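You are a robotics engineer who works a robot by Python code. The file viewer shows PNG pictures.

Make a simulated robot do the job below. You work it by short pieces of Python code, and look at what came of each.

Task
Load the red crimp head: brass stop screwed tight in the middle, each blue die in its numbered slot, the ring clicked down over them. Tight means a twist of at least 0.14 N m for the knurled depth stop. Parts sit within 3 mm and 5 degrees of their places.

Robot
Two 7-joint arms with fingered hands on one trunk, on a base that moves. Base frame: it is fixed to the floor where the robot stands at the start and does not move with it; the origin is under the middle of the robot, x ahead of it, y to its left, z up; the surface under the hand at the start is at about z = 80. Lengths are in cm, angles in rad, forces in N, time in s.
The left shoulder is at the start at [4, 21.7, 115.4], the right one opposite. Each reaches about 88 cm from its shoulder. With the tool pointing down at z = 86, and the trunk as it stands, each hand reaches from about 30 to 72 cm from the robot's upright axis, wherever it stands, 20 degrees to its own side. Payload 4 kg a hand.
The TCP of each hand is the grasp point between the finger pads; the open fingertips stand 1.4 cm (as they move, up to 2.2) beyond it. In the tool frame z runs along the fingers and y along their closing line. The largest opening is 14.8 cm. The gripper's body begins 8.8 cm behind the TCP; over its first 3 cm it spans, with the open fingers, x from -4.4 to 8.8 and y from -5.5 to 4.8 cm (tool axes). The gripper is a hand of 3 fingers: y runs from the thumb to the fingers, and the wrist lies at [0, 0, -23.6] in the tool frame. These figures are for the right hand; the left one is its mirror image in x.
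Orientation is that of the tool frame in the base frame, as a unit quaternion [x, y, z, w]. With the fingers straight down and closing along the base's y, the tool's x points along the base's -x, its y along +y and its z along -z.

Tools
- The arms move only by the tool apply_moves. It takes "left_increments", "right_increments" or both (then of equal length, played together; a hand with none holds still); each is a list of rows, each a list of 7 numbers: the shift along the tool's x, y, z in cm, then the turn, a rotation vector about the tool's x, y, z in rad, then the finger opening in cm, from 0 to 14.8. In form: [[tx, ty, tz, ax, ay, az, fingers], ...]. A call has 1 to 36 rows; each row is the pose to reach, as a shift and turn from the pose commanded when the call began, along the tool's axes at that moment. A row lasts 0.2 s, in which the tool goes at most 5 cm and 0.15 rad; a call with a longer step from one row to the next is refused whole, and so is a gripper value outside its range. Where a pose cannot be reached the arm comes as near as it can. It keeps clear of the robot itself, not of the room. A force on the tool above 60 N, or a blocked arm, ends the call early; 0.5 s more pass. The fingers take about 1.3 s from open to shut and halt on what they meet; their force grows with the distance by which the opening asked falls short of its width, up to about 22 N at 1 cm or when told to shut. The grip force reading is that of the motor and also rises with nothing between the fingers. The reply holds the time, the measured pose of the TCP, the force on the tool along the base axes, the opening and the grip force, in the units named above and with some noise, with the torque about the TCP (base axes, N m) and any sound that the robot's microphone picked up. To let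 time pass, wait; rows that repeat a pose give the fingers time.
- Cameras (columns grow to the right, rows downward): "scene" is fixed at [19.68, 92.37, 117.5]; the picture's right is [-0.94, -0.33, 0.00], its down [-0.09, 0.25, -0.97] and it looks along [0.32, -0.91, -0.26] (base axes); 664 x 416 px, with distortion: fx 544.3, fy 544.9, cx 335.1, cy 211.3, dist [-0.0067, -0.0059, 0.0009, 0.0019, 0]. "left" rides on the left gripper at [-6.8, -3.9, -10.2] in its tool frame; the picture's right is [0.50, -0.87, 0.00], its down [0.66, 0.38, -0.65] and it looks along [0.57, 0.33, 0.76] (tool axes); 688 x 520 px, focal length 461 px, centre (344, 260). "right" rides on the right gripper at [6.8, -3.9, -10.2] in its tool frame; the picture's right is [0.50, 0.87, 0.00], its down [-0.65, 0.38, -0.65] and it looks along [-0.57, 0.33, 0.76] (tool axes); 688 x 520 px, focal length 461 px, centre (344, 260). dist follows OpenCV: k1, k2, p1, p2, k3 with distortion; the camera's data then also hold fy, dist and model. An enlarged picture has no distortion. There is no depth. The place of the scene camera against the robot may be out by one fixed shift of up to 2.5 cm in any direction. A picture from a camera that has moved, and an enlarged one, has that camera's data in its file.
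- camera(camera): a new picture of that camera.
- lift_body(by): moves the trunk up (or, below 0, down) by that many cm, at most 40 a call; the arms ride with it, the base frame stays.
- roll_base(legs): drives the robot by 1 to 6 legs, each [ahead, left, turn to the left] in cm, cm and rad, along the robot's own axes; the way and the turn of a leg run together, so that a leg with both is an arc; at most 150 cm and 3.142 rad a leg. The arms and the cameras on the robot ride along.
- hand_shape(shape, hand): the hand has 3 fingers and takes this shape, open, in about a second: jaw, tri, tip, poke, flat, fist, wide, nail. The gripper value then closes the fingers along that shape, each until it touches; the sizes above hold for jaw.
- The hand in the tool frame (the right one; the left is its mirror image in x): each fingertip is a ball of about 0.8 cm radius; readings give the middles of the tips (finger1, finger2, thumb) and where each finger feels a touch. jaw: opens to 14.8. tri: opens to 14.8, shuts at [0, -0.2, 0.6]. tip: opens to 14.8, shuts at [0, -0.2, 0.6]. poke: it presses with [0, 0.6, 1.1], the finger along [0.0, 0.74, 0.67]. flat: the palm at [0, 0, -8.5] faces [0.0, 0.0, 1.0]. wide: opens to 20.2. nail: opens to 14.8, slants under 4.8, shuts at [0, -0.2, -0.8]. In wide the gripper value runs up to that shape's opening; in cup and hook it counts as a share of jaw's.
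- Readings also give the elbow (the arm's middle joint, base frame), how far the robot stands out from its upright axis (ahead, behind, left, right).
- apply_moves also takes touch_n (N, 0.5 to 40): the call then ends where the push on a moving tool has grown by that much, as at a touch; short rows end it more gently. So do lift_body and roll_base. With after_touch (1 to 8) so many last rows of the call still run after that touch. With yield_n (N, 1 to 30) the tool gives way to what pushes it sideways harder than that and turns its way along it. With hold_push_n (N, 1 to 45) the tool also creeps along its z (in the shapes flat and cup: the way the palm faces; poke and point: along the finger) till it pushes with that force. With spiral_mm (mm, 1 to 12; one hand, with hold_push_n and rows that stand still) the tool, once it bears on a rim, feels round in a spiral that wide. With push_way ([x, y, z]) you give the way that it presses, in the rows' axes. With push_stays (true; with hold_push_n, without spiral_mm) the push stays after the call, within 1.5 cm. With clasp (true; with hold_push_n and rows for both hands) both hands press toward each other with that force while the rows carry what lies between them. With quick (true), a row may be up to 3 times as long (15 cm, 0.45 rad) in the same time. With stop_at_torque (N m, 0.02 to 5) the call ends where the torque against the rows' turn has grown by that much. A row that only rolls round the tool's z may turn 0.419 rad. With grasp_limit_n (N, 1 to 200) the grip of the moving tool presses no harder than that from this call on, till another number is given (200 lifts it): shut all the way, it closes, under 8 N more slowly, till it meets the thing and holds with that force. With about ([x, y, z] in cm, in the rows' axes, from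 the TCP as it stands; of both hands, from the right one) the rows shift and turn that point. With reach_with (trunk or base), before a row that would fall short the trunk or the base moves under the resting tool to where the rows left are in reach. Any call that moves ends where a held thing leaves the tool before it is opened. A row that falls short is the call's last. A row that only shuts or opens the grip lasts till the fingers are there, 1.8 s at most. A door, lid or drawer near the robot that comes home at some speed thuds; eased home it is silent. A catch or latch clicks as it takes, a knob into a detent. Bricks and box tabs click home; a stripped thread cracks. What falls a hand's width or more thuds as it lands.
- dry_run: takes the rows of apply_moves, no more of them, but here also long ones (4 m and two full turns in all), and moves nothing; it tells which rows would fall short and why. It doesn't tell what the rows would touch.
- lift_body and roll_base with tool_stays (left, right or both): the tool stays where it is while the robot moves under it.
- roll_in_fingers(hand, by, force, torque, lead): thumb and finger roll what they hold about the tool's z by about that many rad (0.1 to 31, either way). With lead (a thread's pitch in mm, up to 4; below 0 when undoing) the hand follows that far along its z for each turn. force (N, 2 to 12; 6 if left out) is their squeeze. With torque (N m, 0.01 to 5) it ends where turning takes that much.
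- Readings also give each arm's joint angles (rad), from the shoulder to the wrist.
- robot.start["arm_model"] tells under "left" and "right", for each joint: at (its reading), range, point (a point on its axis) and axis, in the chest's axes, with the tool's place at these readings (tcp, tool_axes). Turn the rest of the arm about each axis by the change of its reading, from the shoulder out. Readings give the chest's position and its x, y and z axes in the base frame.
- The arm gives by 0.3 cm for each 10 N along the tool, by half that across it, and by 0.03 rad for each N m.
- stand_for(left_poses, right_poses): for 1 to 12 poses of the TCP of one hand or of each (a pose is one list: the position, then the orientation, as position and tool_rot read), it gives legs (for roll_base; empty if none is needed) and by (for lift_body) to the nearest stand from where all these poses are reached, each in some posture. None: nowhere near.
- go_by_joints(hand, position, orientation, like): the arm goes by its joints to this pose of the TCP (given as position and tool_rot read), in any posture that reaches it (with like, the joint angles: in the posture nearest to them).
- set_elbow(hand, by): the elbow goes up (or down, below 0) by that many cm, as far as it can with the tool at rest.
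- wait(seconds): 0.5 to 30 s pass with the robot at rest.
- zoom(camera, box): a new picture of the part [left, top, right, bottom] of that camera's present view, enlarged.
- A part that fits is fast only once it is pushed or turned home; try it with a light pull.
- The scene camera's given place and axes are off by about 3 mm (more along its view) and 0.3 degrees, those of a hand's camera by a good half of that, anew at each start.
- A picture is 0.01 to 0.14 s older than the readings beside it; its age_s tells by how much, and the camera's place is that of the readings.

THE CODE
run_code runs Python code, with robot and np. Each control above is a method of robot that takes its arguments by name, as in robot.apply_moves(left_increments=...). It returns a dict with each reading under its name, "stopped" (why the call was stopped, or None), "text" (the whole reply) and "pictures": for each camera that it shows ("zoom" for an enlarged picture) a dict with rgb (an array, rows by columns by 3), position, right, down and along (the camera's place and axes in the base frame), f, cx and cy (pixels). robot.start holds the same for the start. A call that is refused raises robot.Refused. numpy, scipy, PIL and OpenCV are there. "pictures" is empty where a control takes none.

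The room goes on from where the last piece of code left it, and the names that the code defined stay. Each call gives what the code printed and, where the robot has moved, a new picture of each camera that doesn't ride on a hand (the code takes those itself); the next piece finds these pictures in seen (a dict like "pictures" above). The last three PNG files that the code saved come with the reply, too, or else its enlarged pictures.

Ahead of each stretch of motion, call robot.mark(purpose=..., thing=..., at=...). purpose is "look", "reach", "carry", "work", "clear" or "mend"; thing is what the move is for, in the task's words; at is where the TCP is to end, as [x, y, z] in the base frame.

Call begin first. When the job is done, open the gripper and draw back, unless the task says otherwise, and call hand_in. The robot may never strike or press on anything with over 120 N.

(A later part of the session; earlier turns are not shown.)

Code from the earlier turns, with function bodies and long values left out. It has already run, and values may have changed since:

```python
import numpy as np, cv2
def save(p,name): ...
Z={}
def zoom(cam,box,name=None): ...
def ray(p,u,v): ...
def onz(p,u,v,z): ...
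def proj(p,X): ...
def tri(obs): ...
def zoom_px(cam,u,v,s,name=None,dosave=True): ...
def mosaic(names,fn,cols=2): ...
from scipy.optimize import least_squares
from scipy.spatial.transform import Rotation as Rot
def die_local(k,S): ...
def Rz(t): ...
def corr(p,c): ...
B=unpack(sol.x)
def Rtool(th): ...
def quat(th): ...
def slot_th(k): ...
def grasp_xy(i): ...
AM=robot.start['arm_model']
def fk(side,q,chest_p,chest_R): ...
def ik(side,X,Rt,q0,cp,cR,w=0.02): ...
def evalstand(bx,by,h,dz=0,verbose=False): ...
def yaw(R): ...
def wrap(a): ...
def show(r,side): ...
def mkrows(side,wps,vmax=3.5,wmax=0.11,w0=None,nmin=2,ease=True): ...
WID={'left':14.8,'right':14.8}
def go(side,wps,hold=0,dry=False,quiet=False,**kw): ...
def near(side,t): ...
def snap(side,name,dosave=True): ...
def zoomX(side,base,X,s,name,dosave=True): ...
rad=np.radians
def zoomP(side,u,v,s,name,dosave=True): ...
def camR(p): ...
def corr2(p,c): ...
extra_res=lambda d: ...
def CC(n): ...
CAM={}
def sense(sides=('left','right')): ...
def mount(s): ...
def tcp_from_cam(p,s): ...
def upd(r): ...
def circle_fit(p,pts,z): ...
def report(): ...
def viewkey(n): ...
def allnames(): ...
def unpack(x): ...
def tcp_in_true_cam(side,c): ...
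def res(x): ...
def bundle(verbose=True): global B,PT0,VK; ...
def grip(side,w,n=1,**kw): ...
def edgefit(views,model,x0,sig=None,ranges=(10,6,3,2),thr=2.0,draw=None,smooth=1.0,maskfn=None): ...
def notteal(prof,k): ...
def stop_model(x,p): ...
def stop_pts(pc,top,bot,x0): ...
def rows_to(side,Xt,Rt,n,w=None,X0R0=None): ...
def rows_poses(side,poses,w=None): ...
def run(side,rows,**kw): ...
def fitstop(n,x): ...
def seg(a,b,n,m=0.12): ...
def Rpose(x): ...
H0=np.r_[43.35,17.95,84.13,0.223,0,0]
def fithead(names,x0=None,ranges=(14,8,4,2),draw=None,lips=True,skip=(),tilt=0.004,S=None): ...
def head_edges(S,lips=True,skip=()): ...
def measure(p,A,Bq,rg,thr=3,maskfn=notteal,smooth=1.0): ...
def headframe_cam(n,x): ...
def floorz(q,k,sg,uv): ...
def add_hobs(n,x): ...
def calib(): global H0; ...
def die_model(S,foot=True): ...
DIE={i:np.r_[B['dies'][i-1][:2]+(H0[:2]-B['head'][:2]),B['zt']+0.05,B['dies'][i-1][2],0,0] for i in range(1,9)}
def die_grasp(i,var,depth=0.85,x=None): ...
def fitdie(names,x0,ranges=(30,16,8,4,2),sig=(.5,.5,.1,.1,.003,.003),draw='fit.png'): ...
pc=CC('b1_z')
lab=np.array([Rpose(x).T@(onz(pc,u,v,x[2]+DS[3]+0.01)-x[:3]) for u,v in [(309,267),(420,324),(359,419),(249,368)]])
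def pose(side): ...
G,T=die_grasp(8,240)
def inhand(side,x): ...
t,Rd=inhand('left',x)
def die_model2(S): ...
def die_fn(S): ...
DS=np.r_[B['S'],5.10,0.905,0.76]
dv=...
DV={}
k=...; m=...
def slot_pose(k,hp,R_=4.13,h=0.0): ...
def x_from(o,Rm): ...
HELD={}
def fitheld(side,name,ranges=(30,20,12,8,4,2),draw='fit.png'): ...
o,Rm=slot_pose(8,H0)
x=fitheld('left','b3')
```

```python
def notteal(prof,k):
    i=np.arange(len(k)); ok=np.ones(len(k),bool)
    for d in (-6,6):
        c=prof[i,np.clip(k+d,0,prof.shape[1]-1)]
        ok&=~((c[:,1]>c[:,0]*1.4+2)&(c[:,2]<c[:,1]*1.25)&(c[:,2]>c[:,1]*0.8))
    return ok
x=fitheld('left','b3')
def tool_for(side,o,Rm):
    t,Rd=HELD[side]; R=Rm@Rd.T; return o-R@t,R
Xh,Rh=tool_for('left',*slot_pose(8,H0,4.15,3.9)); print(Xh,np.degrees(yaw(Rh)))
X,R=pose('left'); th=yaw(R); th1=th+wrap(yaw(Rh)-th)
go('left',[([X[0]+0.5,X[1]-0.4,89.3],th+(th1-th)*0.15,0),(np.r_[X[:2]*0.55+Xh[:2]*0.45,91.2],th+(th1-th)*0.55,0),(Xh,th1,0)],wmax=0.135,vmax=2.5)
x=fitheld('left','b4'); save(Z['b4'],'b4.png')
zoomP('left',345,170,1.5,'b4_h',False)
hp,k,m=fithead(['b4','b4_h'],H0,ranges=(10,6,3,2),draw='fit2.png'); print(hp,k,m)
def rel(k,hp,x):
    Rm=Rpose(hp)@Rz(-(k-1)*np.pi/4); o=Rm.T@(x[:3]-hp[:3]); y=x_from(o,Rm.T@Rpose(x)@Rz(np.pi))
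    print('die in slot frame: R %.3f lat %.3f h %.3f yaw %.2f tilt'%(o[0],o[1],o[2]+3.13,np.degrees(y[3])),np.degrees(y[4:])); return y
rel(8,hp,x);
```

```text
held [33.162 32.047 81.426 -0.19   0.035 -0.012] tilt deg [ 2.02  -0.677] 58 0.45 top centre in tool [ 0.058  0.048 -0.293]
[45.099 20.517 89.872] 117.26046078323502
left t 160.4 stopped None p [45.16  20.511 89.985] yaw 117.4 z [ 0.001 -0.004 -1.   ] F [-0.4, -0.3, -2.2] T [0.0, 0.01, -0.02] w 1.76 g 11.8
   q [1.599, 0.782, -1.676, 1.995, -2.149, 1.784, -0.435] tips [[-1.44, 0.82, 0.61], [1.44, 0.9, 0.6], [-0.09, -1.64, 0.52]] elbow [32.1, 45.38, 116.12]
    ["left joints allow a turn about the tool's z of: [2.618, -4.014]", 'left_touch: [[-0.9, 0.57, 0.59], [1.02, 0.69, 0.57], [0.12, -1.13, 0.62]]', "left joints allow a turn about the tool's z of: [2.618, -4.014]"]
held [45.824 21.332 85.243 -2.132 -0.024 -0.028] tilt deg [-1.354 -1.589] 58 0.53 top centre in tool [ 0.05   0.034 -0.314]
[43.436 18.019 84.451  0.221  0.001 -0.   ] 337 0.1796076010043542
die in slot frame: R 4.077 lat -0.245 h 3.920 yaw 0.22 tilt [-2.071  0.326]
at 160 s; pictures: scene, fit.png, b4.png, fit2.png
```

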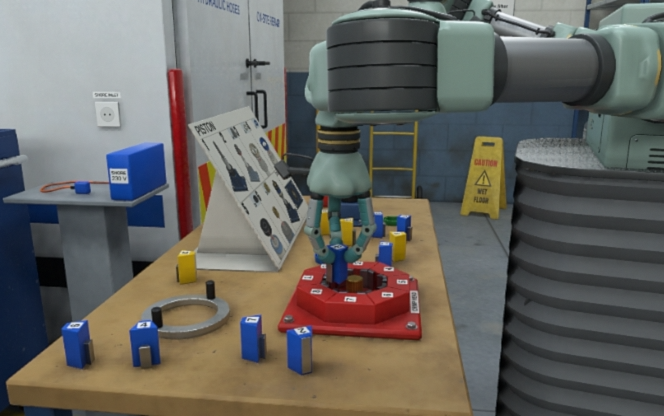

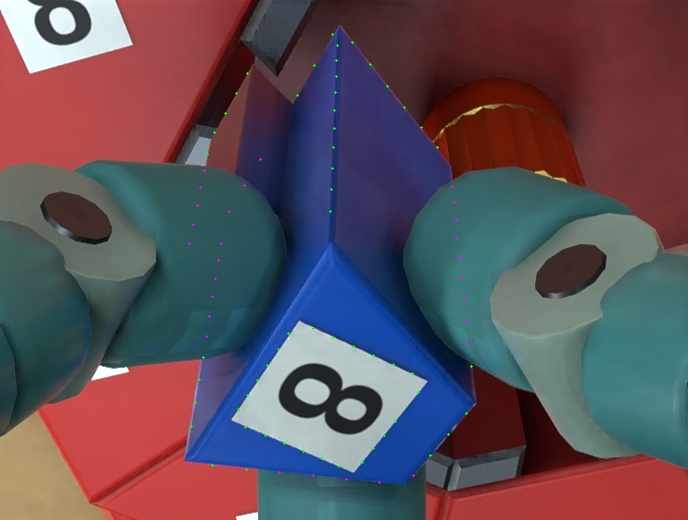

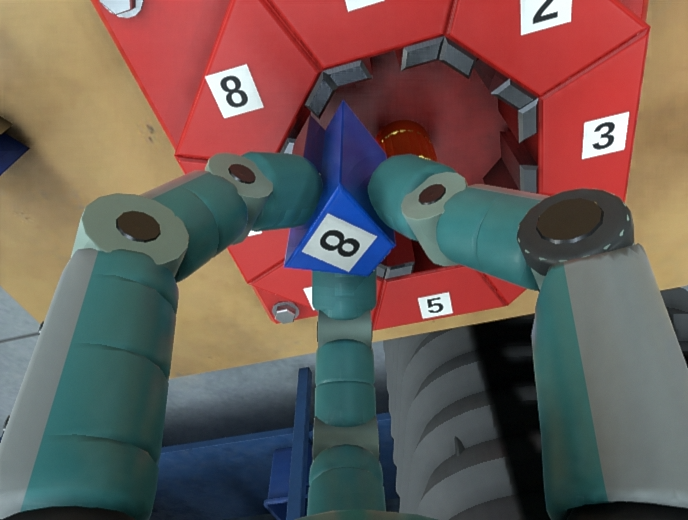

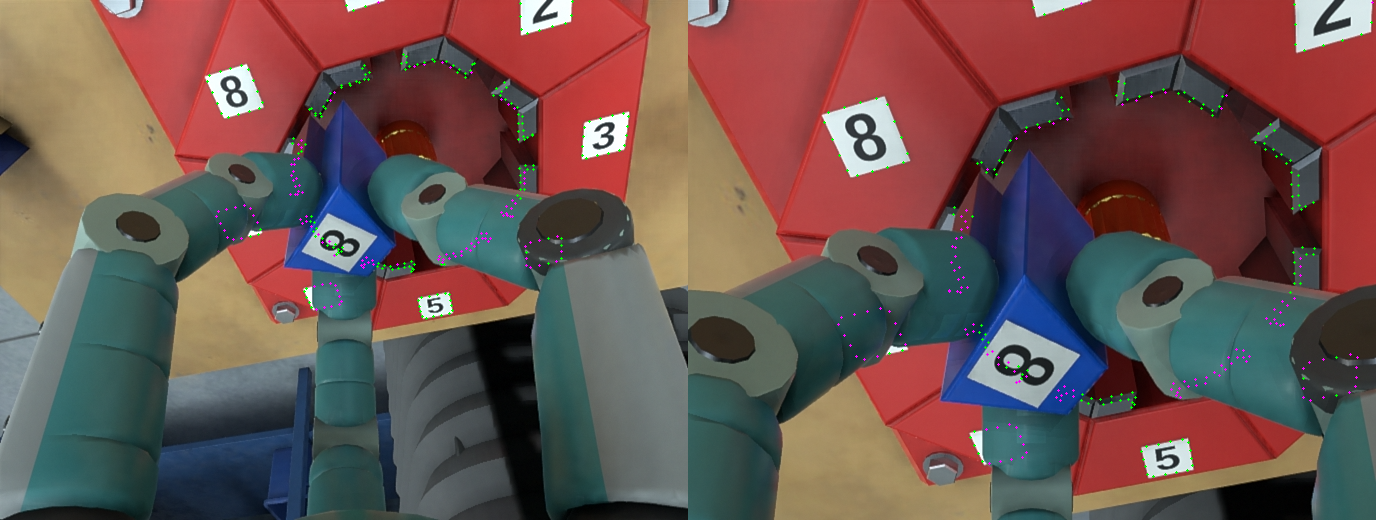

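```python
Xh,Rh=tool_for('left',*slot_pose(8,hp,4.13,3.4))
run('left',rows_to('left',Xh,Rh,3))
def look(side,name,k,skip=(),draw=True):
    x=fitheld(side,name); zoomP(side,345,170,1.5,name+'_h',False)
    hp,n,m=fithead([name,name+'_h'],H0,ranges=(10,6,3,2),draw=None,skip=skip); print('head',hp,n,round(m,2))
    return x,hp,rel(k,hp,x)
x,hp,y=look('left','b5',8)
```

```text
left t 161.4 stopped None p [45.03  20.63  89.375] yaw 117.3 z [-0.028  0.022 -0.999] F [0.3, -0.1, -2.1] T [-0.01, -0.01, -0.03] w 1.76 g 11.9
   q [1.599, 0.761, -1.695, 1.969, -2.143, 1.805, -0.45] tips [[-1.44, 0.82, 0.61], [1.44, 0.9, 0.6], [-0.09, -1.64, 0.52]] elbow [32.75, 44.93, 116.2]
    ["left joints allow a turn about the tool's z of: [2.618, -4.014]", 'left_touch: [[-0.95, 0.55, 0.51], [0.95, 0.57, 0.59], [0.16, -1.2, 0.61]]', "left joints allow a turn about the tool's z of: [2.618, -4.014]"]
held [45.553 21.583 84.628 -2.133  0.002  0.002] tilt deg [0.13  0.098] 58 0.54 top centre in tool [ 0.048  0.044 -0.303]
head [43.369 18.066 84.337  0.222  0.003  0.002] 347 0.18
die in slot frame: R 4.141 lat 0.033 h 3.416 yaw 0.10 tilt [-0.052  0.01 ]
at 161 s; pictures: scene, fit.png
```

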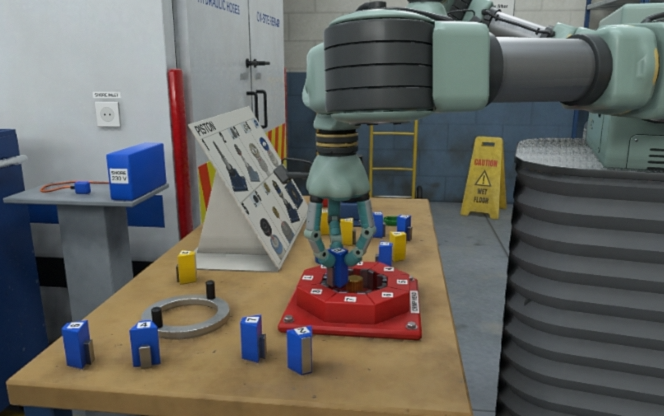

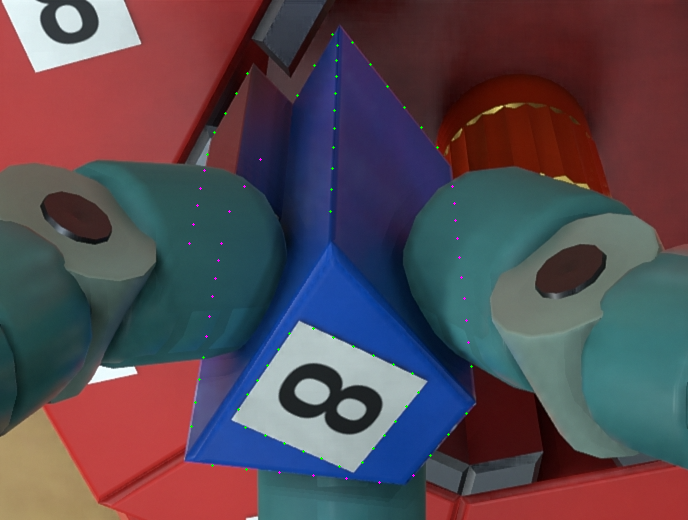

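```python
def descend(side,k,hp,h0,h1,step=0.4,R_=4.13,**kw):
    hs=list(np.linspace(h0,h1,int(np.ceil((h0-h1)/step))+1)[1:])
    return run(side,rows_poses(side,[tool_for(side,*slot_pose(k,hp,R_,h)) for h in hs]),**kw)
r=descend('left',8,hp,3.41,-0.15,step=0.3,touch_n=5)
x,hp,y=look('left','b6',8,skip=(8,))
```

```text
left t 164.2 stopped None p [44.957 20.625 86.045] yaw 117.4 z [-0.027  0.023 -0.999] F [-0.5, -0.3, 2.6] T [0.01, -0.04, 0.01] w 1.71 g 11.5
   q [1.531, 0.756, -1.714, 1.953, -2.187, 1.747, -0.428] tips [[-1.44, 0.82, 0.61], [1.44, 0.9, 0.6], [-0.01, -1.63, 0.63]] elbow [32.78, 44.51, 114.06]
    ["left joints allow a turn about the tool's z of: [2.618, -3.84]", 'left_touch: [[-0.87, 0.62, 0.53], [1.05, 0.56, 0.66], [0.11, -1.05, 0.55]]', "left joints allow a turn about the tool's z of: [2.618, -3.84]"]
held [45.141 21.401 81.131 -2.114 -0.034  0.038] tilt deg [-1.973  2.196] 45 0.48 top centre in tool [ 0.167  0.102 -0.181]
head [43.324 18.031 84.387  0.223  0.001 -0.   ] 329 0.13
die in slot frame: R 3.816 lat 0.259 h -0.130 yaw 1.08 tilt [0.773 2.907]
at 164 s; pictures: scene, fit.png
```

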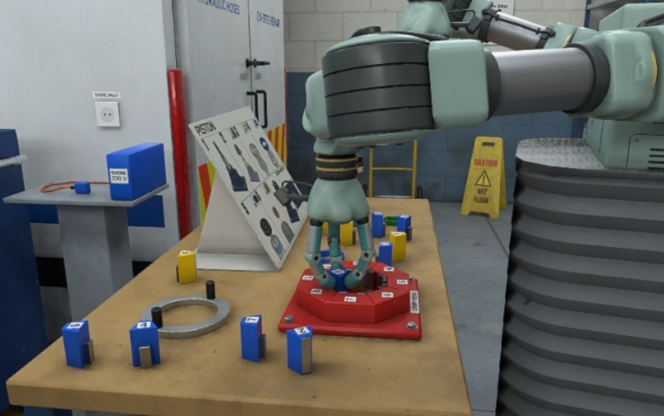

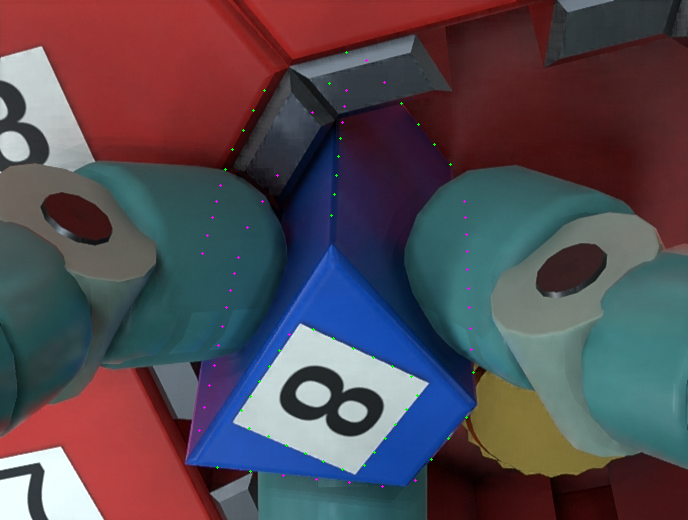

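```python
add_hobs('b6',hp)
def release_and_reach(side,i,var,wrel=2.7,via=None,rise=3.0,depth=0.85,name=None):
    X,R=pose(side); th=yaw(R)
    robot.mark(purpose='clear',thing='blue die',at=[float(a) for a in X+[0,0,rise]])
    run(side,[[0,0,0,0,0,0,wrel]])
    return reach(side,i,var,via,rise,depth,name)
def reach(side,i,var,via=None,rise=3.0,depth=0.85,name=None,turn=None):
    X,R=pose(side); th=yaw(R)
    G,T=die_grasp(i,var,depth); T=th+(wrap(T-th) if turn is None else turn+wrap(T-th-turn))
    robot.mark(purpose='reach',thing='blue die %d'%i,at=[float(a) for a in G])
    w=WID[side]; wps=[]
    if rise: wps.append((X+[0,0,rise],th,w))
    if via is None: via=[np.r_[(X[:2]+G[:2])/2,max(X[2]+rise,88.6)+1.2]]
    for j,v in enumerate(via): wps.append((v,th+(T-th)*(j+1)/(len(via)+1),3.6))
    wps.append(([G[0],G[1],88.4],T,4.0))
    go(side,wps,wmax=0.135,vmax=3)
    name=name or 'h%d'%i
    snap(side,name); zoomX(side,name,G+[0,0,-2],2.8,name+'_z',False)
    x,k,m=fitdie([name+'_z'],DIE[i]); print('die',i,x,k,m,'moved',x[:4]-DIE[i][:4]); return x
x=release_and_reach('left',2,0)
```

```text
left t 166.1 stopped None p [44.971 20.664 86.095] yaw 117.4 z [-0.028  0.023 -0.999] F [-1.1, 0.2, -0.7] T [0.04, 0.02, 0.01] w 2.57 g 0.1
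   q [1.532, 0.757, -1.714, 1.953, -2.187, 1.749, -0.428] tips [[-1.76, 1.08, 0.59], [1.82, 1.1, 0.64], [0.03, -2.15, 0.65]] elbow [32.53, 44.59, 114.25]
    ["left joints allow a turn about the tool's z of: [2.618, -3.84]", 'left_mean force: [-0.17, -0.21, -0.16]', "left joints allow a turn about the tool's z of: [2.618, -3.84]"]
left t 168.2 stopped None p [44.023 37.088 88.114] yaw 133.4 z [-0.001 -0.003 -1.   ] F [0.1, -0.5, -0.4] T [0.01, 0.01, 0.0] w 3.9 g 0.0
   q [1.585, 1.152, -1.714, 1.909, -2.143, 1.735, -0.585] tips [[-2.42, 1.37, 0.6], [2.46, 1.42, 0.57], [-0.08, -2.79, 0.61]] elbow [21.59, 53.53, 115.47]
    ["left joints allow a turn about the tool's z of: [2.443, -4.014]", "left joints allow a turn about the tool's z of: [2.443, -4.014]"]
die 2 [44.631 36.534 79.914  2.337 -0.001 -0.007] 83 0.4369596712668288 moved [-0.075 -0.04   0.068  0.002]
at 168 s; pictures: scene, h2.png, fit.png
```

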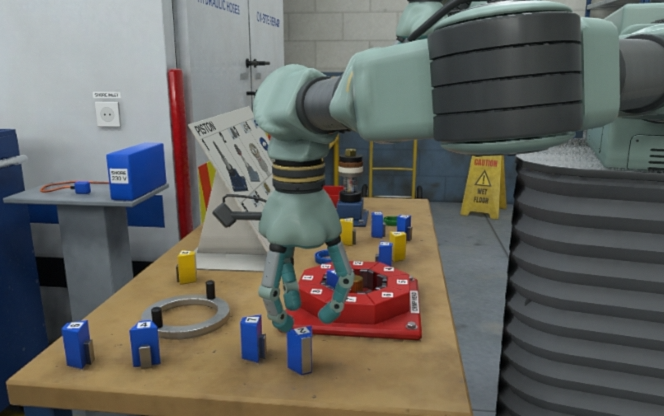

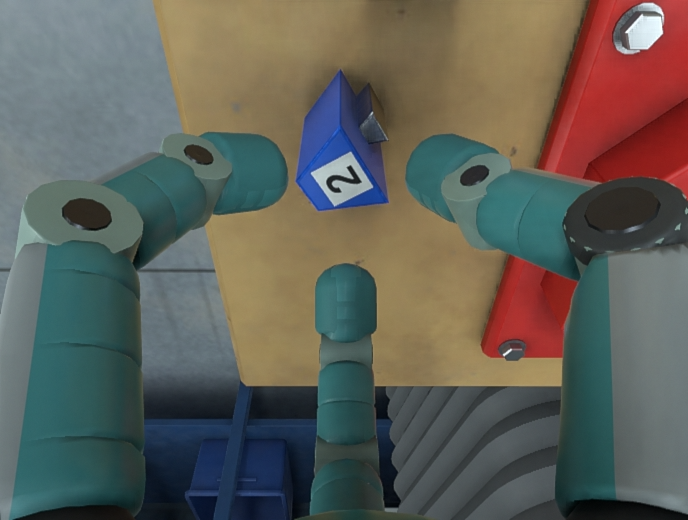

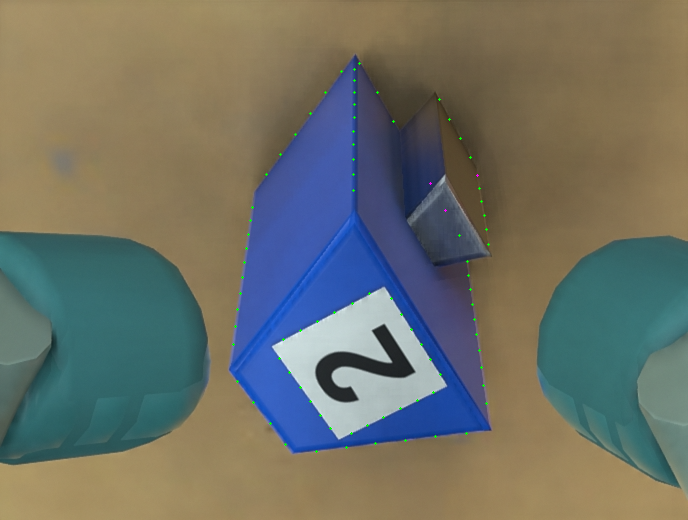

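```python
def pick(side,i,var,x,depth=0.75,F=12):
    DIE[i]=np.r_[x[:4],0,0]
    G,T=die_grasp(i,var,depth)
    rows=mkrows(side,[(G,near(side,T),3.2)],vmax=1.3); last=rows[-1]
    rows+=[last,last[:6]+[0],last[:6]+[0]]
    r=run(side,rows,grasp_limit_n=F)
    HELD[side]=inhand(side,DIE[i])
    return fitheld(side,'g%d'%i)
x=pick('left',2,0,x)
```

```text
left t 170.7 stopped None p [43.761 37.505 84.684] yaw 134.0 z [ 0.004  0.    -1.   ] F [0.1, -0.4, 0.1] T [0.01, 0.0, -0.02] w 1.61 g 8.9
   q [1.503, 1.15, -1.719, 1.897, -2.169, 1.648, -0.539] tips [[-1.4, 0.82, 0.62], [1.54, 0.93, 0.63], [0.03, -1.64, 0.56]] elbow [21.44, 53.95, 113.99]
    ["left joints allow a turn about the tool's z of: [2.618, -4.014]", 'left_mean force: [-0.25, -0.4, 0.21]', 'left_touch: [[-0.87, 0.57, 0.53], [1.05, 0.7, 0.62], [0.02, -1.06, 0.59]]', "left joints allow a turn about the tool's z of: [2.618, -4.014]"]
held [44.43  36.661 79.856  2.307 -0.001 -0.004] tilt deg [-0.066 -0.224] 56 0.46 top centre in tool [ 0.08   0.045 -0.222]
at 171 s; pictures: scene, fit.png
```

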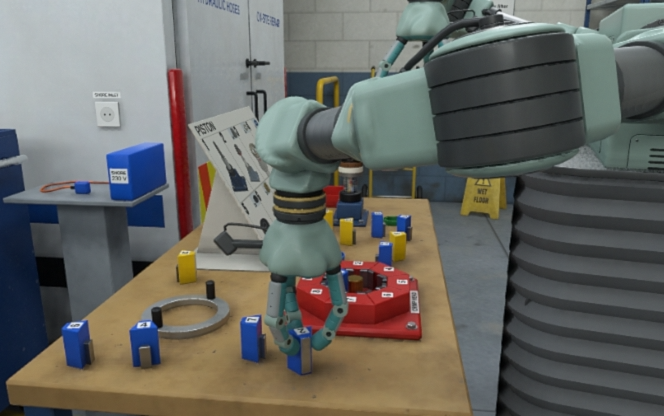

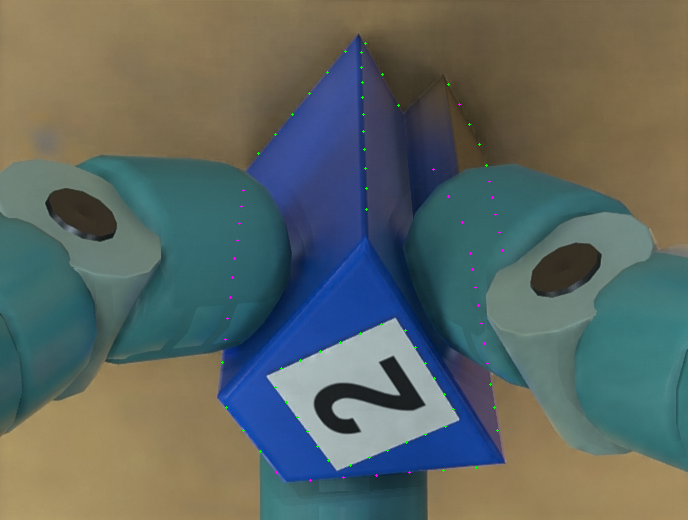

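```python
def carry(side,k,hov=3.9,Rh_=4.2,ztop=92.3,turn=None,skip=()):
    Xh,Rh=tool_for(side,*slot_pose(k,H0,Rh_,hov))
    X,R=pose(side); th=yaw(R); d=wrap(yaw(Rh)-th) if turn is None else turn+wrap(yaw(Rh)-th-turn)
    o,Rm=slot_pose(k,H0)
    robot.mark(purpose='carry',thing='blue die %d'%k,at=[float(a) for a in o+Rm@[1.1,0,5.3]])
    u=Xh[:2]-X[:2]; L=np.linalg.norm(u); u/=L
    wps=[(X+[0,0,2.0],th,0),(np.r_[X[:2]+u*1.5,90.3],th+d*0.12,0),(np.r_[X[:2]+u*L*0.45,ztop],th+d*0.55,0),(np.r_[Xh[:2]-u*0.6,max(ztop-0.2,Xh[2]+0.3)],th+d*0.98,0),(Xh,th+d,0)]
    go(side,wps,wmax=0.135,vmax=2.8)
    out=look(side,'c%d'%k,k,skip=skip); add_hobs('c%d'%k,out[1]); save(Z['c%d'%k],'c.png'); return out
x,hp,y=carry('left',2,skip=(8,))
```

```text
left t 173.6 stopped None p [46.419 16.116 89.99 ] yaw 149.3 z [-0.002  0.004 -1.   ] F [-0.3, -0.5, -2.8] T [0.03, 0.01, -0.04] w 1.66 g 11.9
   q [1.534, 0.658, -1.583, 1.927, -2.217, 1.885, 0.133] tips [[-1.44, 0.78, 0.52], [1.54, 0.93, 0.63], [0.03, -1.64, 0.56]] elbow [34.7, 41.5, 114.21]
    ["left joints allow a turn about the tool's z of: [3.316, -3.316]", 'left_touch: [[-0.88, 0.54, 0.64], [0.97, 0.71, 0.6], [0.01, -1.08, 0.57]]', "left joints allow a turn about the tool's z of: [3.316, -3.316]"]
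held [47.321 15.628 85.164  2.584  0.035 -0.008] tilt deg [ 2.011 -0.48 ] 57 0.41 top centre in tool [ 0.109  0.022 -0.236]
head [43.5   17.89  84.376  0.221 -0.002 -0.002] 305 0.23
die in slot frame: R 4.441 lat 0.132 h 3.905 yaw 0.39 tilt [2.001 0.834]
at 174 s; pictures: scene, fit.png, c.png
```

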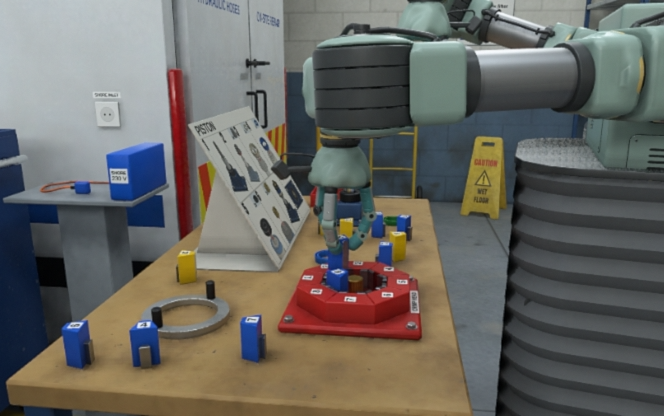

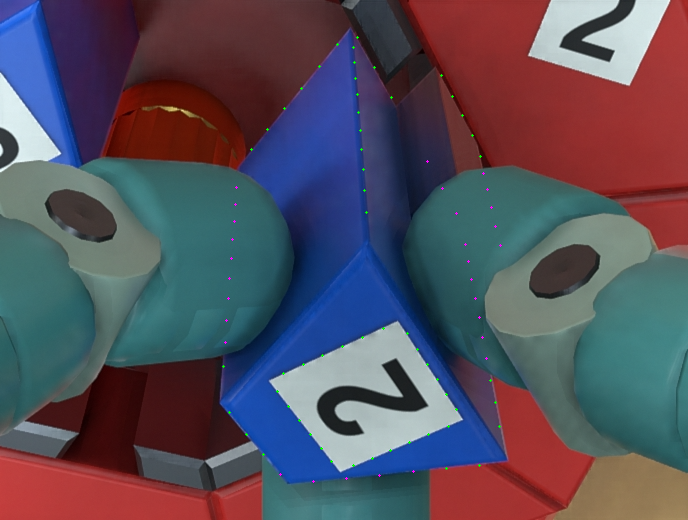

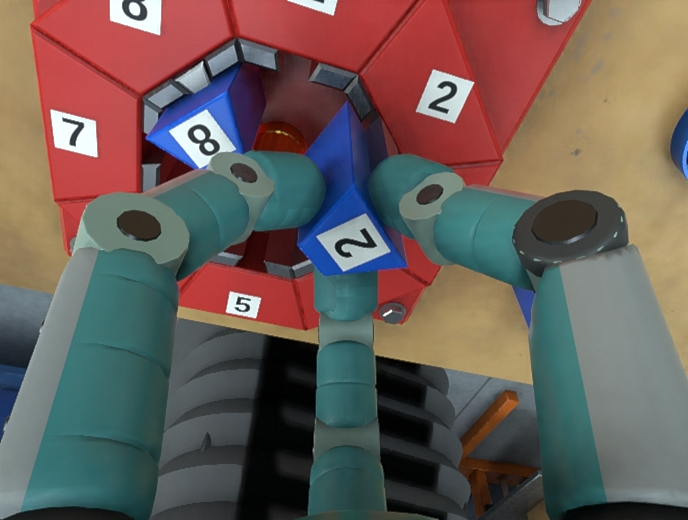

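```python
def insert(side,k,hp,y,hend,step=0.35,touch=4,R_=4.13,hal=3.45):
    X,R=pose(side); Xa,Ra=tool_for(side,*slot_pose(k,hp,R_,hal))
    rv=Rot.from_matrix(Ra@R.T).as_rotvec(); ps=[]
    for f,fz in [(0.4,0.2),(0.85,0.6),(1,1)]:
        ps.append((np.r_[X[:2]+(Xa-X)[:2]*f,X[2]+(Xa-X)[2]*fz],Rot.from_rotvec(rv*f).as_matrix()@R))
    hs=[hal-0.2,hal-0.4]+list(np.linspace(hal-0.4,hend,int(np.ceil((hal-0.4-hend)/step))+1)[1:])
    ps+=[tool_for(side,*slot_pose(k,hp,R_,h)) for h in hs]
    r=run(side,rows_poses(side,ps),touch_n=touch)
    n='i%d'%k; snap(side,n); zoomP(side,345,170,1.5,n+'_h',False)
    hp2,_,_=fithead([n,n+'_h'],H0,ranges=(10,6,3,2),lips=False)
    X,R=pose(side); t,Rd=HELD[side]; rel(k,hp2,x_from(X+R@t,R@Rd)); return hp2
hp=insert('left',2,hp,y,0.65)
```

```text
left t 176.5 stopped None p [46.034 16.608 86.847] yaw 149.3 z [-0.009 -0.035 -0.999] F [-0.4, -1.5, -2.7] T [-0.04, 0.0, -0.03] w 1.66 g 11.5
   q [1.452, 0.689, -1.576, 1.929, -2.234, 1.805, 0.141] tips [[-1.44, 0.78, 0.52], [1.51, 0.81, 0.65], [0.03, -1.64, 0.56]] elbow [34.15, 42.51, 112.28]
    ["left joints allow a turn about the tool's z of: [3.316, -3.316]", 'left_touch: [[-0.9, 0.65, 0.68], [1.01, 0.58, 0.61], [0.05, -1.07, 0.62]]', "left joints allow a turn about the tool's z of: [3.316, -3.316]"]
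die in slot frame: R 4.098 lat 0.017 h 0.768 yaw 0.34 tilt [-0.193 -0.164]
at 176 s; pictures: scene, i2.png
```

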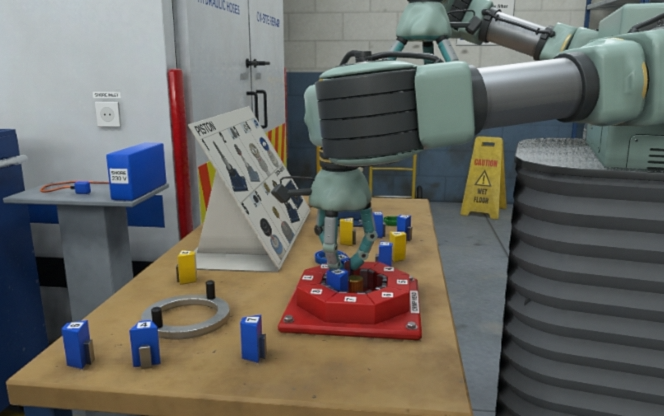

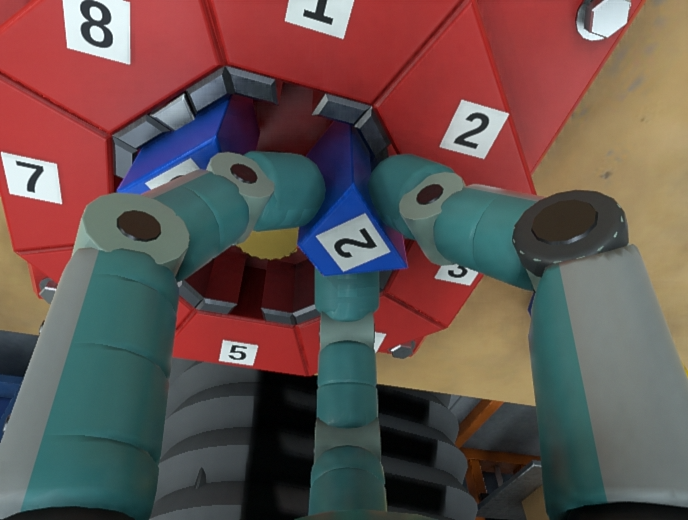

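```python
X,R=pose('left')
robot.mark(purpose='clear',thing='blue die 2',at=[float(a) for a in X+[1,2,7]])
run('left',[[0,0,0,0,0,0,2.6]])
go('left',[(X+[0,0,2.5],yaw(R),2.6),(X+[1,2,7],yaw(R)-rad(20),3.6)],vmax=2.5)
snap('left','d2'); zoomP('left',345,130,2,'d2_z')
def chk(bx,by,h):
    cR=Rz(h); cp=np.array([bx,by,115.31])+cR@np.array([0.9,0.2,0]); out=[]
    for side,i,var in [('left',4,120),('left',6,120),('left',7,120),('right',1,0),('right',3,120),('right',5,120)]:
        G,T=die_grasp(i,var); o,Rm=slot_pose(i,H0); q0=np.array(AM[side]['at'])
        for Xp,t in [(G,T),(o+Rm@[1.1,0,5.5],slot_th(i)+rad(var)),(o+Rm@[1.1,0,12],slot_th(i)+rad(var))]:
            q1=q0.copy(); q1[6]=0
            q,e=ik(side,Xp,Rtool(t),q1,cp,cR); out.append((i,round(float(q[1]),2),round(float(q[3]),2),round(float(q[6]),2),round(float(e),1)))
    return out
for st in [(-2,14,-0.4),(-2.5,17,-0.35),(-3,20,-0.3)]:
    print(st,chk(*st))
```

```text
left t 177.9 stopped None p [46.008 16.471 86.81 ] yaw 149.2 z [-0.008 -0.034 -0.999] F [1.3, -2.0, 1.7] T [0.08, -0.01, -0.02] w 2.74 g 0.1
   q [1.452, 0.688, -1.578, 1.927, -2.236, 1.806, 0.141] tips [[-1.73, 0.83, 0.48], [1.91, 0.96, 0.6], [-0.04, -2.13, 0.65]] elbow [33.61, 42.44, 112.12]
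    ["left joints allow a turn about the tool's z of: [3.316, -3.316]", 'left_mean force: [0.16, -1.43, 0.2]', 'left_touch: [[-2.98, 2.03, 0.06], -, -]', "left joints allow a turn about the tool's z of: [3.316, -3.316]"]
left t 179.6 stopped None p [47.132 18.609 93.75 ] yaw 129.4 z [-0.004 -0.001 -1.   ] F [-0.2, 0.3, 0.1] T [-0.03, -0.01, 0.02] w 3.66 g 0.1
   q [1.653, 0.712, -1.625, 1.908, -2.114, 1.881, -0.29] tips [[-2.31, 1.29, 0.58], [2.23, 1.28, 0.62], [-0.03, -2.54, 0.6]] elbow [33.41, 43.38, 117.97]
    ["left joints allow a turn about the tool's z of: [2.793, -3.84]", "left joints allow a turn about the tool's z of: [2.793, -3.84]"]
(-2, 14, -0.4) [(4, 1.15, 1.35, -1.91, 0.0), (4, 0.77, 2.18, 1.08, 0.0), (4, 0.77, 2.19, 1.06, 0.0), (6, 0.91, 0.69, -0.99, 0.0), (6, 0.89, 2.28, -0.34, 0.0), (6, 0.9, 2.29, -0.4, 0.0), (7, 1.29, 1.95, -0.16, 0.0), (7, 0.93, 2.23, -1.17, 0.0), (7, 0.94, 2.25, -1.25, 0.0), (1, 0.08, 1.56, 0.29, 0.0), (1, -0.37, 1.11, 0.27, 0.8), (1, -0.37, 1.12, 0.27, 0.8), (3, 0.28, 1.15, 0.53, 0.0), (3, -0.27, 1.28, -0.18, 0.0), (3, -0.27, 1.29, -0.21, 0.0), (5, 0.41, 1.5, 1.1, 0.0), (5, -0.3, 1.41, 1.3, 0.0), (5, -0.31, 1.42, 1.29, 0.0)]
(-2.5, 17, -0.35) [(4, 1.01, 1.3, -1.87, 0.0), (4, 0.62, 2.06, 1.05, 0.0), (4, 0.62, 2.08, 1.03, 0.0), (6, 0.75, 0.59, -0.99, 0.0), (6, 0.74, 2.17, -0.35, 0.0), (6, 0.75, 2.19, -0.41, 0.0), (7, 1.14, 1.9, -0.12, 0.0), (7, 0.77, 2.13, -1.17, 0.0), (7, 0.78, 2.14, -1.24, 0.0), (1, 0.2, 1.61, 0.26, 0.0), (1, -0.27, 1.16, 0.24, 0.0), (1, -0.27, 1.17, 0.21, 0.0), (3, 0.38, 1.15, 0.49, 0.0), (3, -0.14, 1.37, -0.17, 0.0), (3, -0.14, 1.38, -0.21, 0.0), (5, 0.52, 1.49, 1.06, 0.0), (5, -0.17, 1.5, 1.29, 0.0), (5, -0.18, 1.51, 1.28, 0.0)]
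(-3, 20, -0.3) [(4, 0.86, 1.23, -1.86, 0.0), (4, 0.48, 1.93, 1.01, 0.0), (4, 0.48, 1.95, 0.99, 0.0), (6, 0.55, 0.37, -1.07, 0.0), (6, 0.59, 2.06, -0.37, 0.0), (6, 0.6, 2.07, -0.42, 0.0), (7, 0.99, 1.84, -0.1, 0.0), (7, 0.62, 2.02, -1.19, 0.0), (7, 0.63, 2.03, -1.25, 0.0), (1, 0.32, 1.65, 0.24, 0.0), (1, -0.14, 1.26, 0.25, 0.0), (1, -0.14, 1.28, 0.22, 0.0), (3, 0.47, 1.14, 0.44, 0.0), (3, -0.01, 1.46, -0.17, 0.0), (3, -0.01, 1.47, -0.21, 0.0), (5, 0.62, 1.48, 1.02, 0.0), (5, -0.04, 1.59, 1.28, 0.0), (5, -0.05, 1.6, 1.27, 0.0)]
at 180 s; pictures: scene, d2.png, d2_z.png
```

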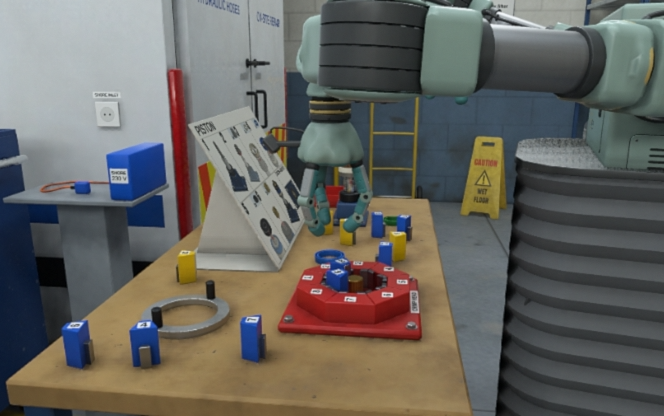

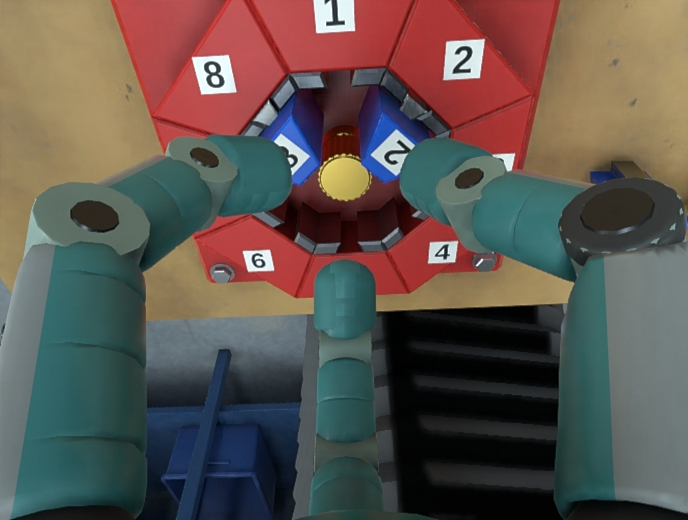

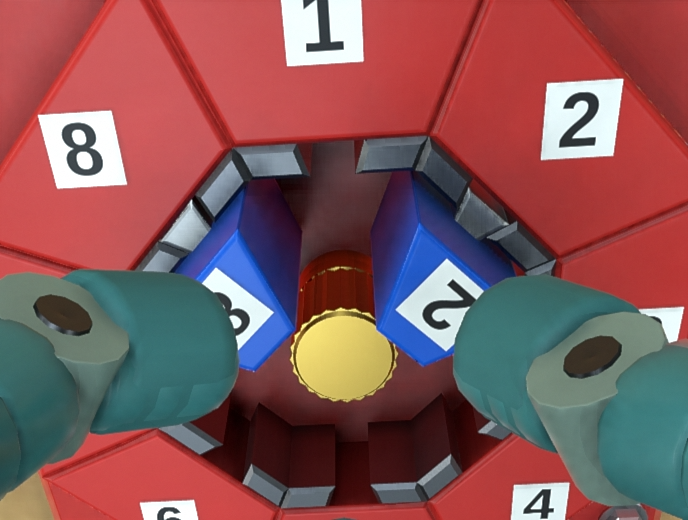

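```python
zoomP('scene',345,278,6,'d2_s')
hp,k,m=fithead(['d2','d2_z'],H0,ranges=(10,6,3,2),lips=False); print(hp,k,m)
def top_fn(S):
    A,Bq,N1,N2,ft=die_model2(S); base=die_fn(S)
    def model(x,p):
        a,b,v=base(x,p); return a,b,v&(A[:,2]>3.2)
    return model
def fit_seated(names,k,hp,hs=(0,0.3,0.6),draw=None):
    best=None
    for h in hs:
        x0=x_from(*slot_pose(k,hp,4.15,h))
        x,n,m=edgefit([CC(a) for a in names],top_fn(DS),x0,sig=(.2,.2,.4,.03,.01,.01),ranges=(10,6,3,2),maskfn=notteal,draw=draw)
        if best is None or n/(m+0.3)>best[1]/(best[2]+0.3): best=(x,n,m)
    x,n,m=edgefit([CC(a) for a in names],top_fn(DS),best[0],sig=(.2,.2,.4,.03,.01,.01),ranges=(2,),maskfn=notteal,draw=draw)
    print(k,n,round(m,2),end=' '); return rel(k,hp,x)
fit_seated(['d2_z'],8,hp,draw='fit.png'); fit_seated(['d2_z'],2,hp,draw='fit2.png');
```

```text
[43.547 18.004 84.37   0.22   0.    -0.001] 153 0.16540207769495052
8 24 0.18 die in slot frame: R 4.214 lat 0.061 h 0.067 yaw 0.26 tilt [-0.355  0.126]
2 30 0.13 die in slot frame: R 4.007 lat 0.018 h 0.026 yaw 0.83 tilt [0.613 0.34 ]
at 180 s; pictures: d2_s.png, fit.png, fit2.png
```

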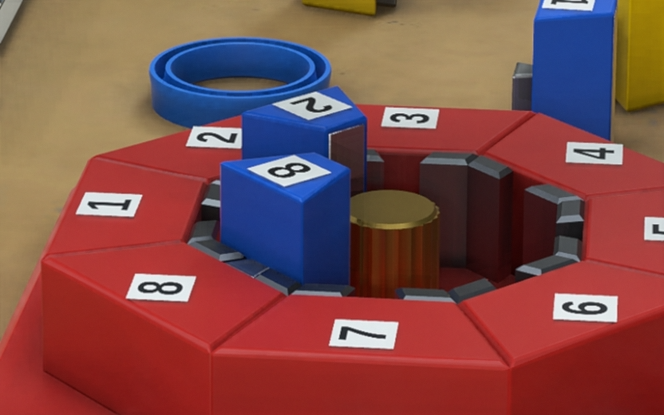

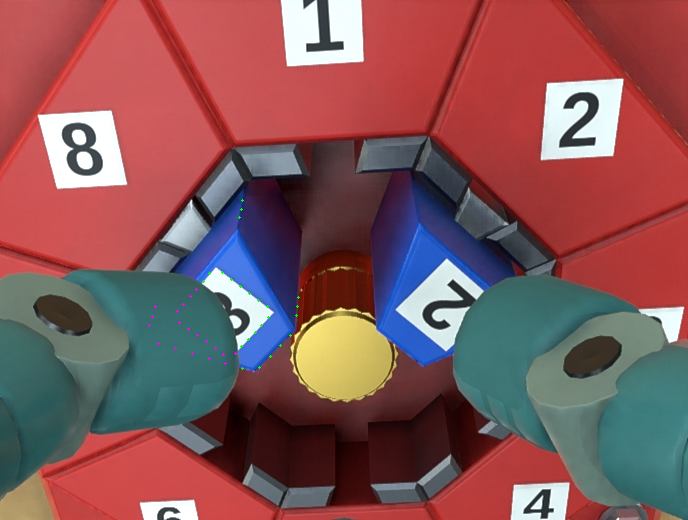

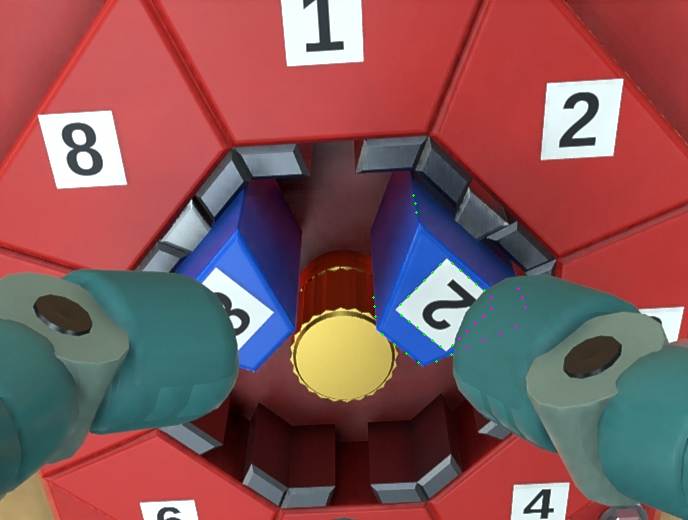

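```python
add_hobs('d2',hp)
G,T=die_grasp(4,120)
robot.mark(purpose='reach',thing='blue die 4',at=[float(a) for a in G])
r=upd(robot.roll_base(legs=[[-5.45,16.4,-0.35]])); show(r,'left'); show(r,'right'); print(r['robot x, y, heading'],r['chest position'])
snap('left','e1',False); zoomP('left',345,170,1.5,'e1_h',False)
hp,k,m=fithead(['e1','e1_h'],H0,ranges=(20,12,6,3,2),lips=False,draw='fit.png'); print(hp,k,m,H0)
snap('right','e1r')
```

```text
left t 181.9 stopped None p [48.035 18.275 93.59 ] yaw 109.6 z [-0.005  0.001 -1.   ] F [0.1, -0.2, 1.1] T [0.0, 0.02, 0.02] w 3.66 g 0.0
   q [1.653, 0.712, -1.625, 1.908, -2.115, 1.881, -0.288] tips [[-2.31, 1.29, 0.58], [2.23, 1.28, 0.62], [-0.03, -2.54, 0.6]] elbow [43.82, 46.45, 117.99]
right t 181.9 stopped None p [ 32.318   0.693 111.343] yaw 70.1 z [-0.003  0.    -1.   ] F [-0.3, 1.2, 0.1] T [0.0, -0.01, 0.0] w 14.79 g 0.0
   q [1.883, 0.314, -1.295, 1.897, -1.99, 2.281, 2.417] tips [[7.15, 4.15, 0.56], [-7.08, 4.09, 0.61], [-0.01, -8.23, 0.62]] elbow [22.98, -24.39, 127.27]
[-2.51, 16.95, -0.345] [-2.14, 16.62, 115.74]
[43.385 17.851 84.21   0.221  0.     0.   ] 189 0.12526499952869824 [43.405 17.947 84.344  0.223  0.     0.   ]
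at 182 s; pictures: scene, fit.png, e1r.png
```

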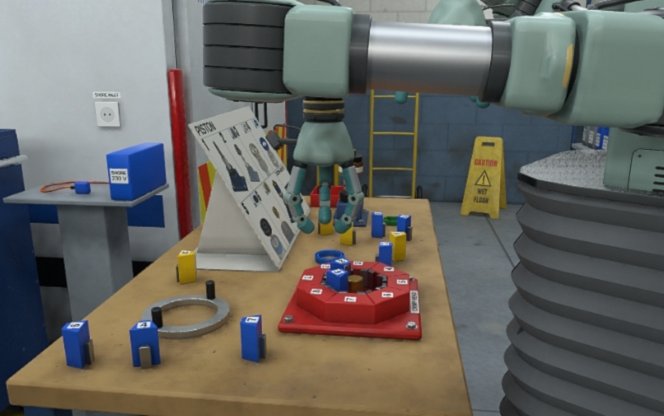

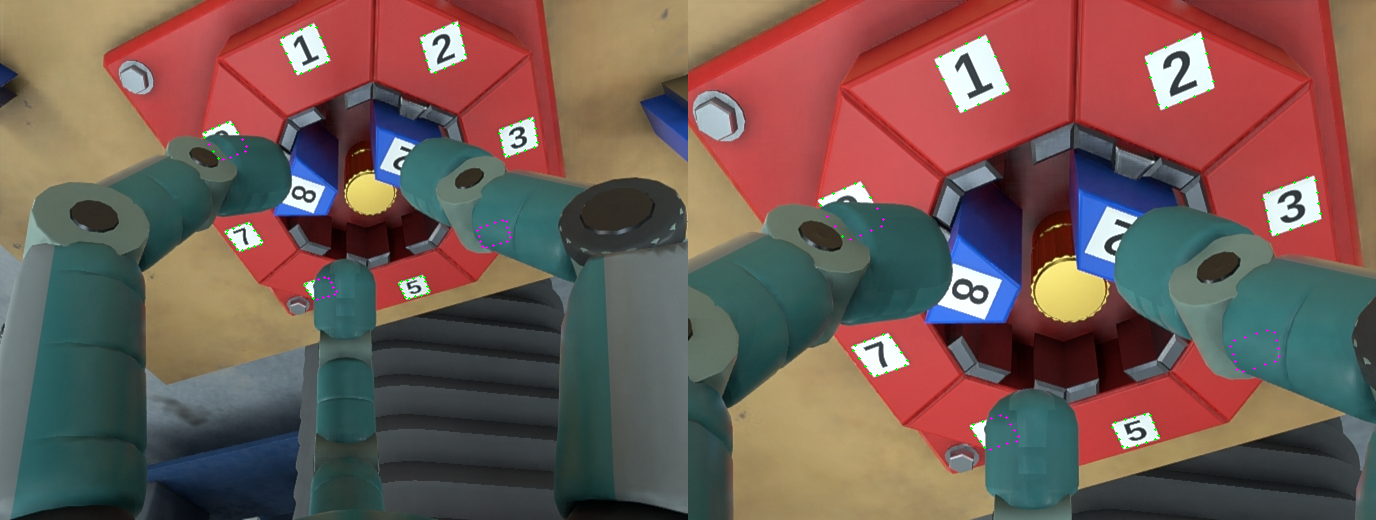

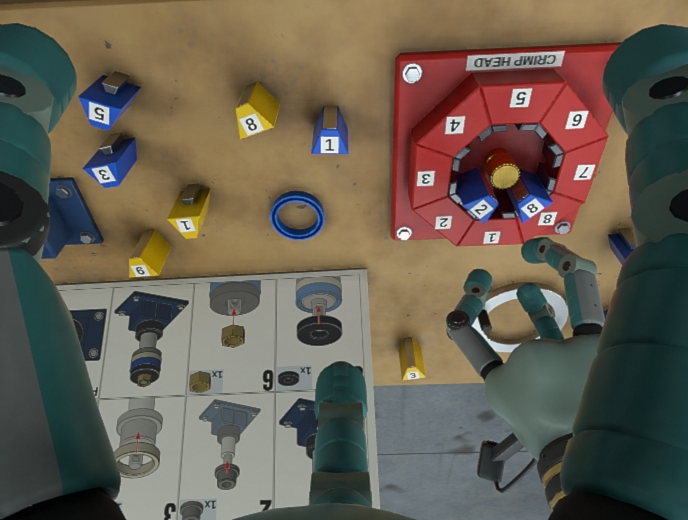

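```python
add_hobs('e1',hp)
zoomP('right',500,165,2.5,'e1r_h',False)
hpr,k,m=fithead(['e1r','e1r_h'],H0,ranges=(20,12,6,3,2),lips=False); print(hpr,k,m); add_hobs('e1r',hpr)
for i in [1,3,5]:
    zoomX('right','e1r',DIE[i][:3]+[1 if i!=1 else -1,0,3],5,'e1r_%d'%i,False)
    x,k,m=fitdie(['e1r_%d'%i],DIE[i],draw='fit%d.png'%i if i==5 else None); print(i,x,k,m); DIE[i]=np.r_[x[:4],0,0]
calib()
x=reach('left',4,120,rise=0,via=[[56,31,92]])
```

```text
[43.433 17.817 84.219  0.222 -0.001  0.001] 256 0.15149609559625105
1 [43.774  1.544 79.818  3.299 -0.001  0.001] 68 0.15959152739122634
3 [ 48.622 -18.622  79.684   0.354  -0.001   0.002] 82 0.1523947192660525
5 [ 42.582 -17.584  79.782  -0.164  -0.001   0.001] 71 0.2563638538602328
left [-0.061 -0.109  0.022  0.002  0.002  0.004] right [ 0.215  0.126 -0.034 -0.001  0.001  0.   ] head [43.412 17.947 84.338  0.222  0.     0.   ] rms 0.6393274058571532
    left [-0.115 -0.197  0.007] [-0.     0.004  0.001]
    right [-0.022 -0.045  0.017] [ 0.002 -0.     0.001]
    left [-0.053  0.009 -0.034] [-0.001  0.001  0.001]
    left [ 0.054 -0.046 -0.017] [ 0.001 -0.     0.   ]
    left [-0.022  0.021 -0.041] [-0.    -0.001 -0.   ]
    left [0.016 0.013 0.063] [ 0. -0. -0.]
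    left [-0.09  -0.02  -0.015] [-0.001  0.    -0.001]
    left [0.089 0.177 0.053] [ 0.001 -0.001  0.002]
    left [-0.091  0.086  0.044] [0.001 0.    0.001]
    left [ 0.083 -0.057  0.034] [-0.002 -0.002 -0.001]
    left [0.13  0.059 0.028] [ 0.    -0.001 -0.002]
    left [-0.031 -0.093 -0.132] [ 0.001  0.    -0.001]
    right [ 0.019 -0.073 -0.069] [-0.001  0.001 -0.   ]
left [ 0.059 -0.655 12.883] 31
right [-0.122 -0.764 12.93 ] 31
left t 184.7 stopped None p [63.317 42.508 88.552] yaw 63.1 z [ 0.004 -0.002 -1.   ] F [-0.4, -0.6, -0.8] T [0.01, -0.01, 0.0] w 3.96 g 0.2
   q [1.669, 1.021, -1.848, 1.328, -1.977, 1.662, -1.902] tips [[-2.42, 1.45, 0.6], [2.4, 1.43, 0.58], [-0.04, -2.73, 0.64]] elbow [38.86, 56.38, 116.67]
    ["left joints allow a turn about the tool's z of: [1.047, -5.236]", "left joints allow a turn about the tool's z of: [1.047, -5.236]"]
die 4 [62.556 43.218 79.895 -0.992 -0.002 -0.001] 68 0.2241366183267483 moved [-0.132  0.081  0.049  0.002]
at 185 s; pictures: scene, fit5.png, h4.png, fit.png
```

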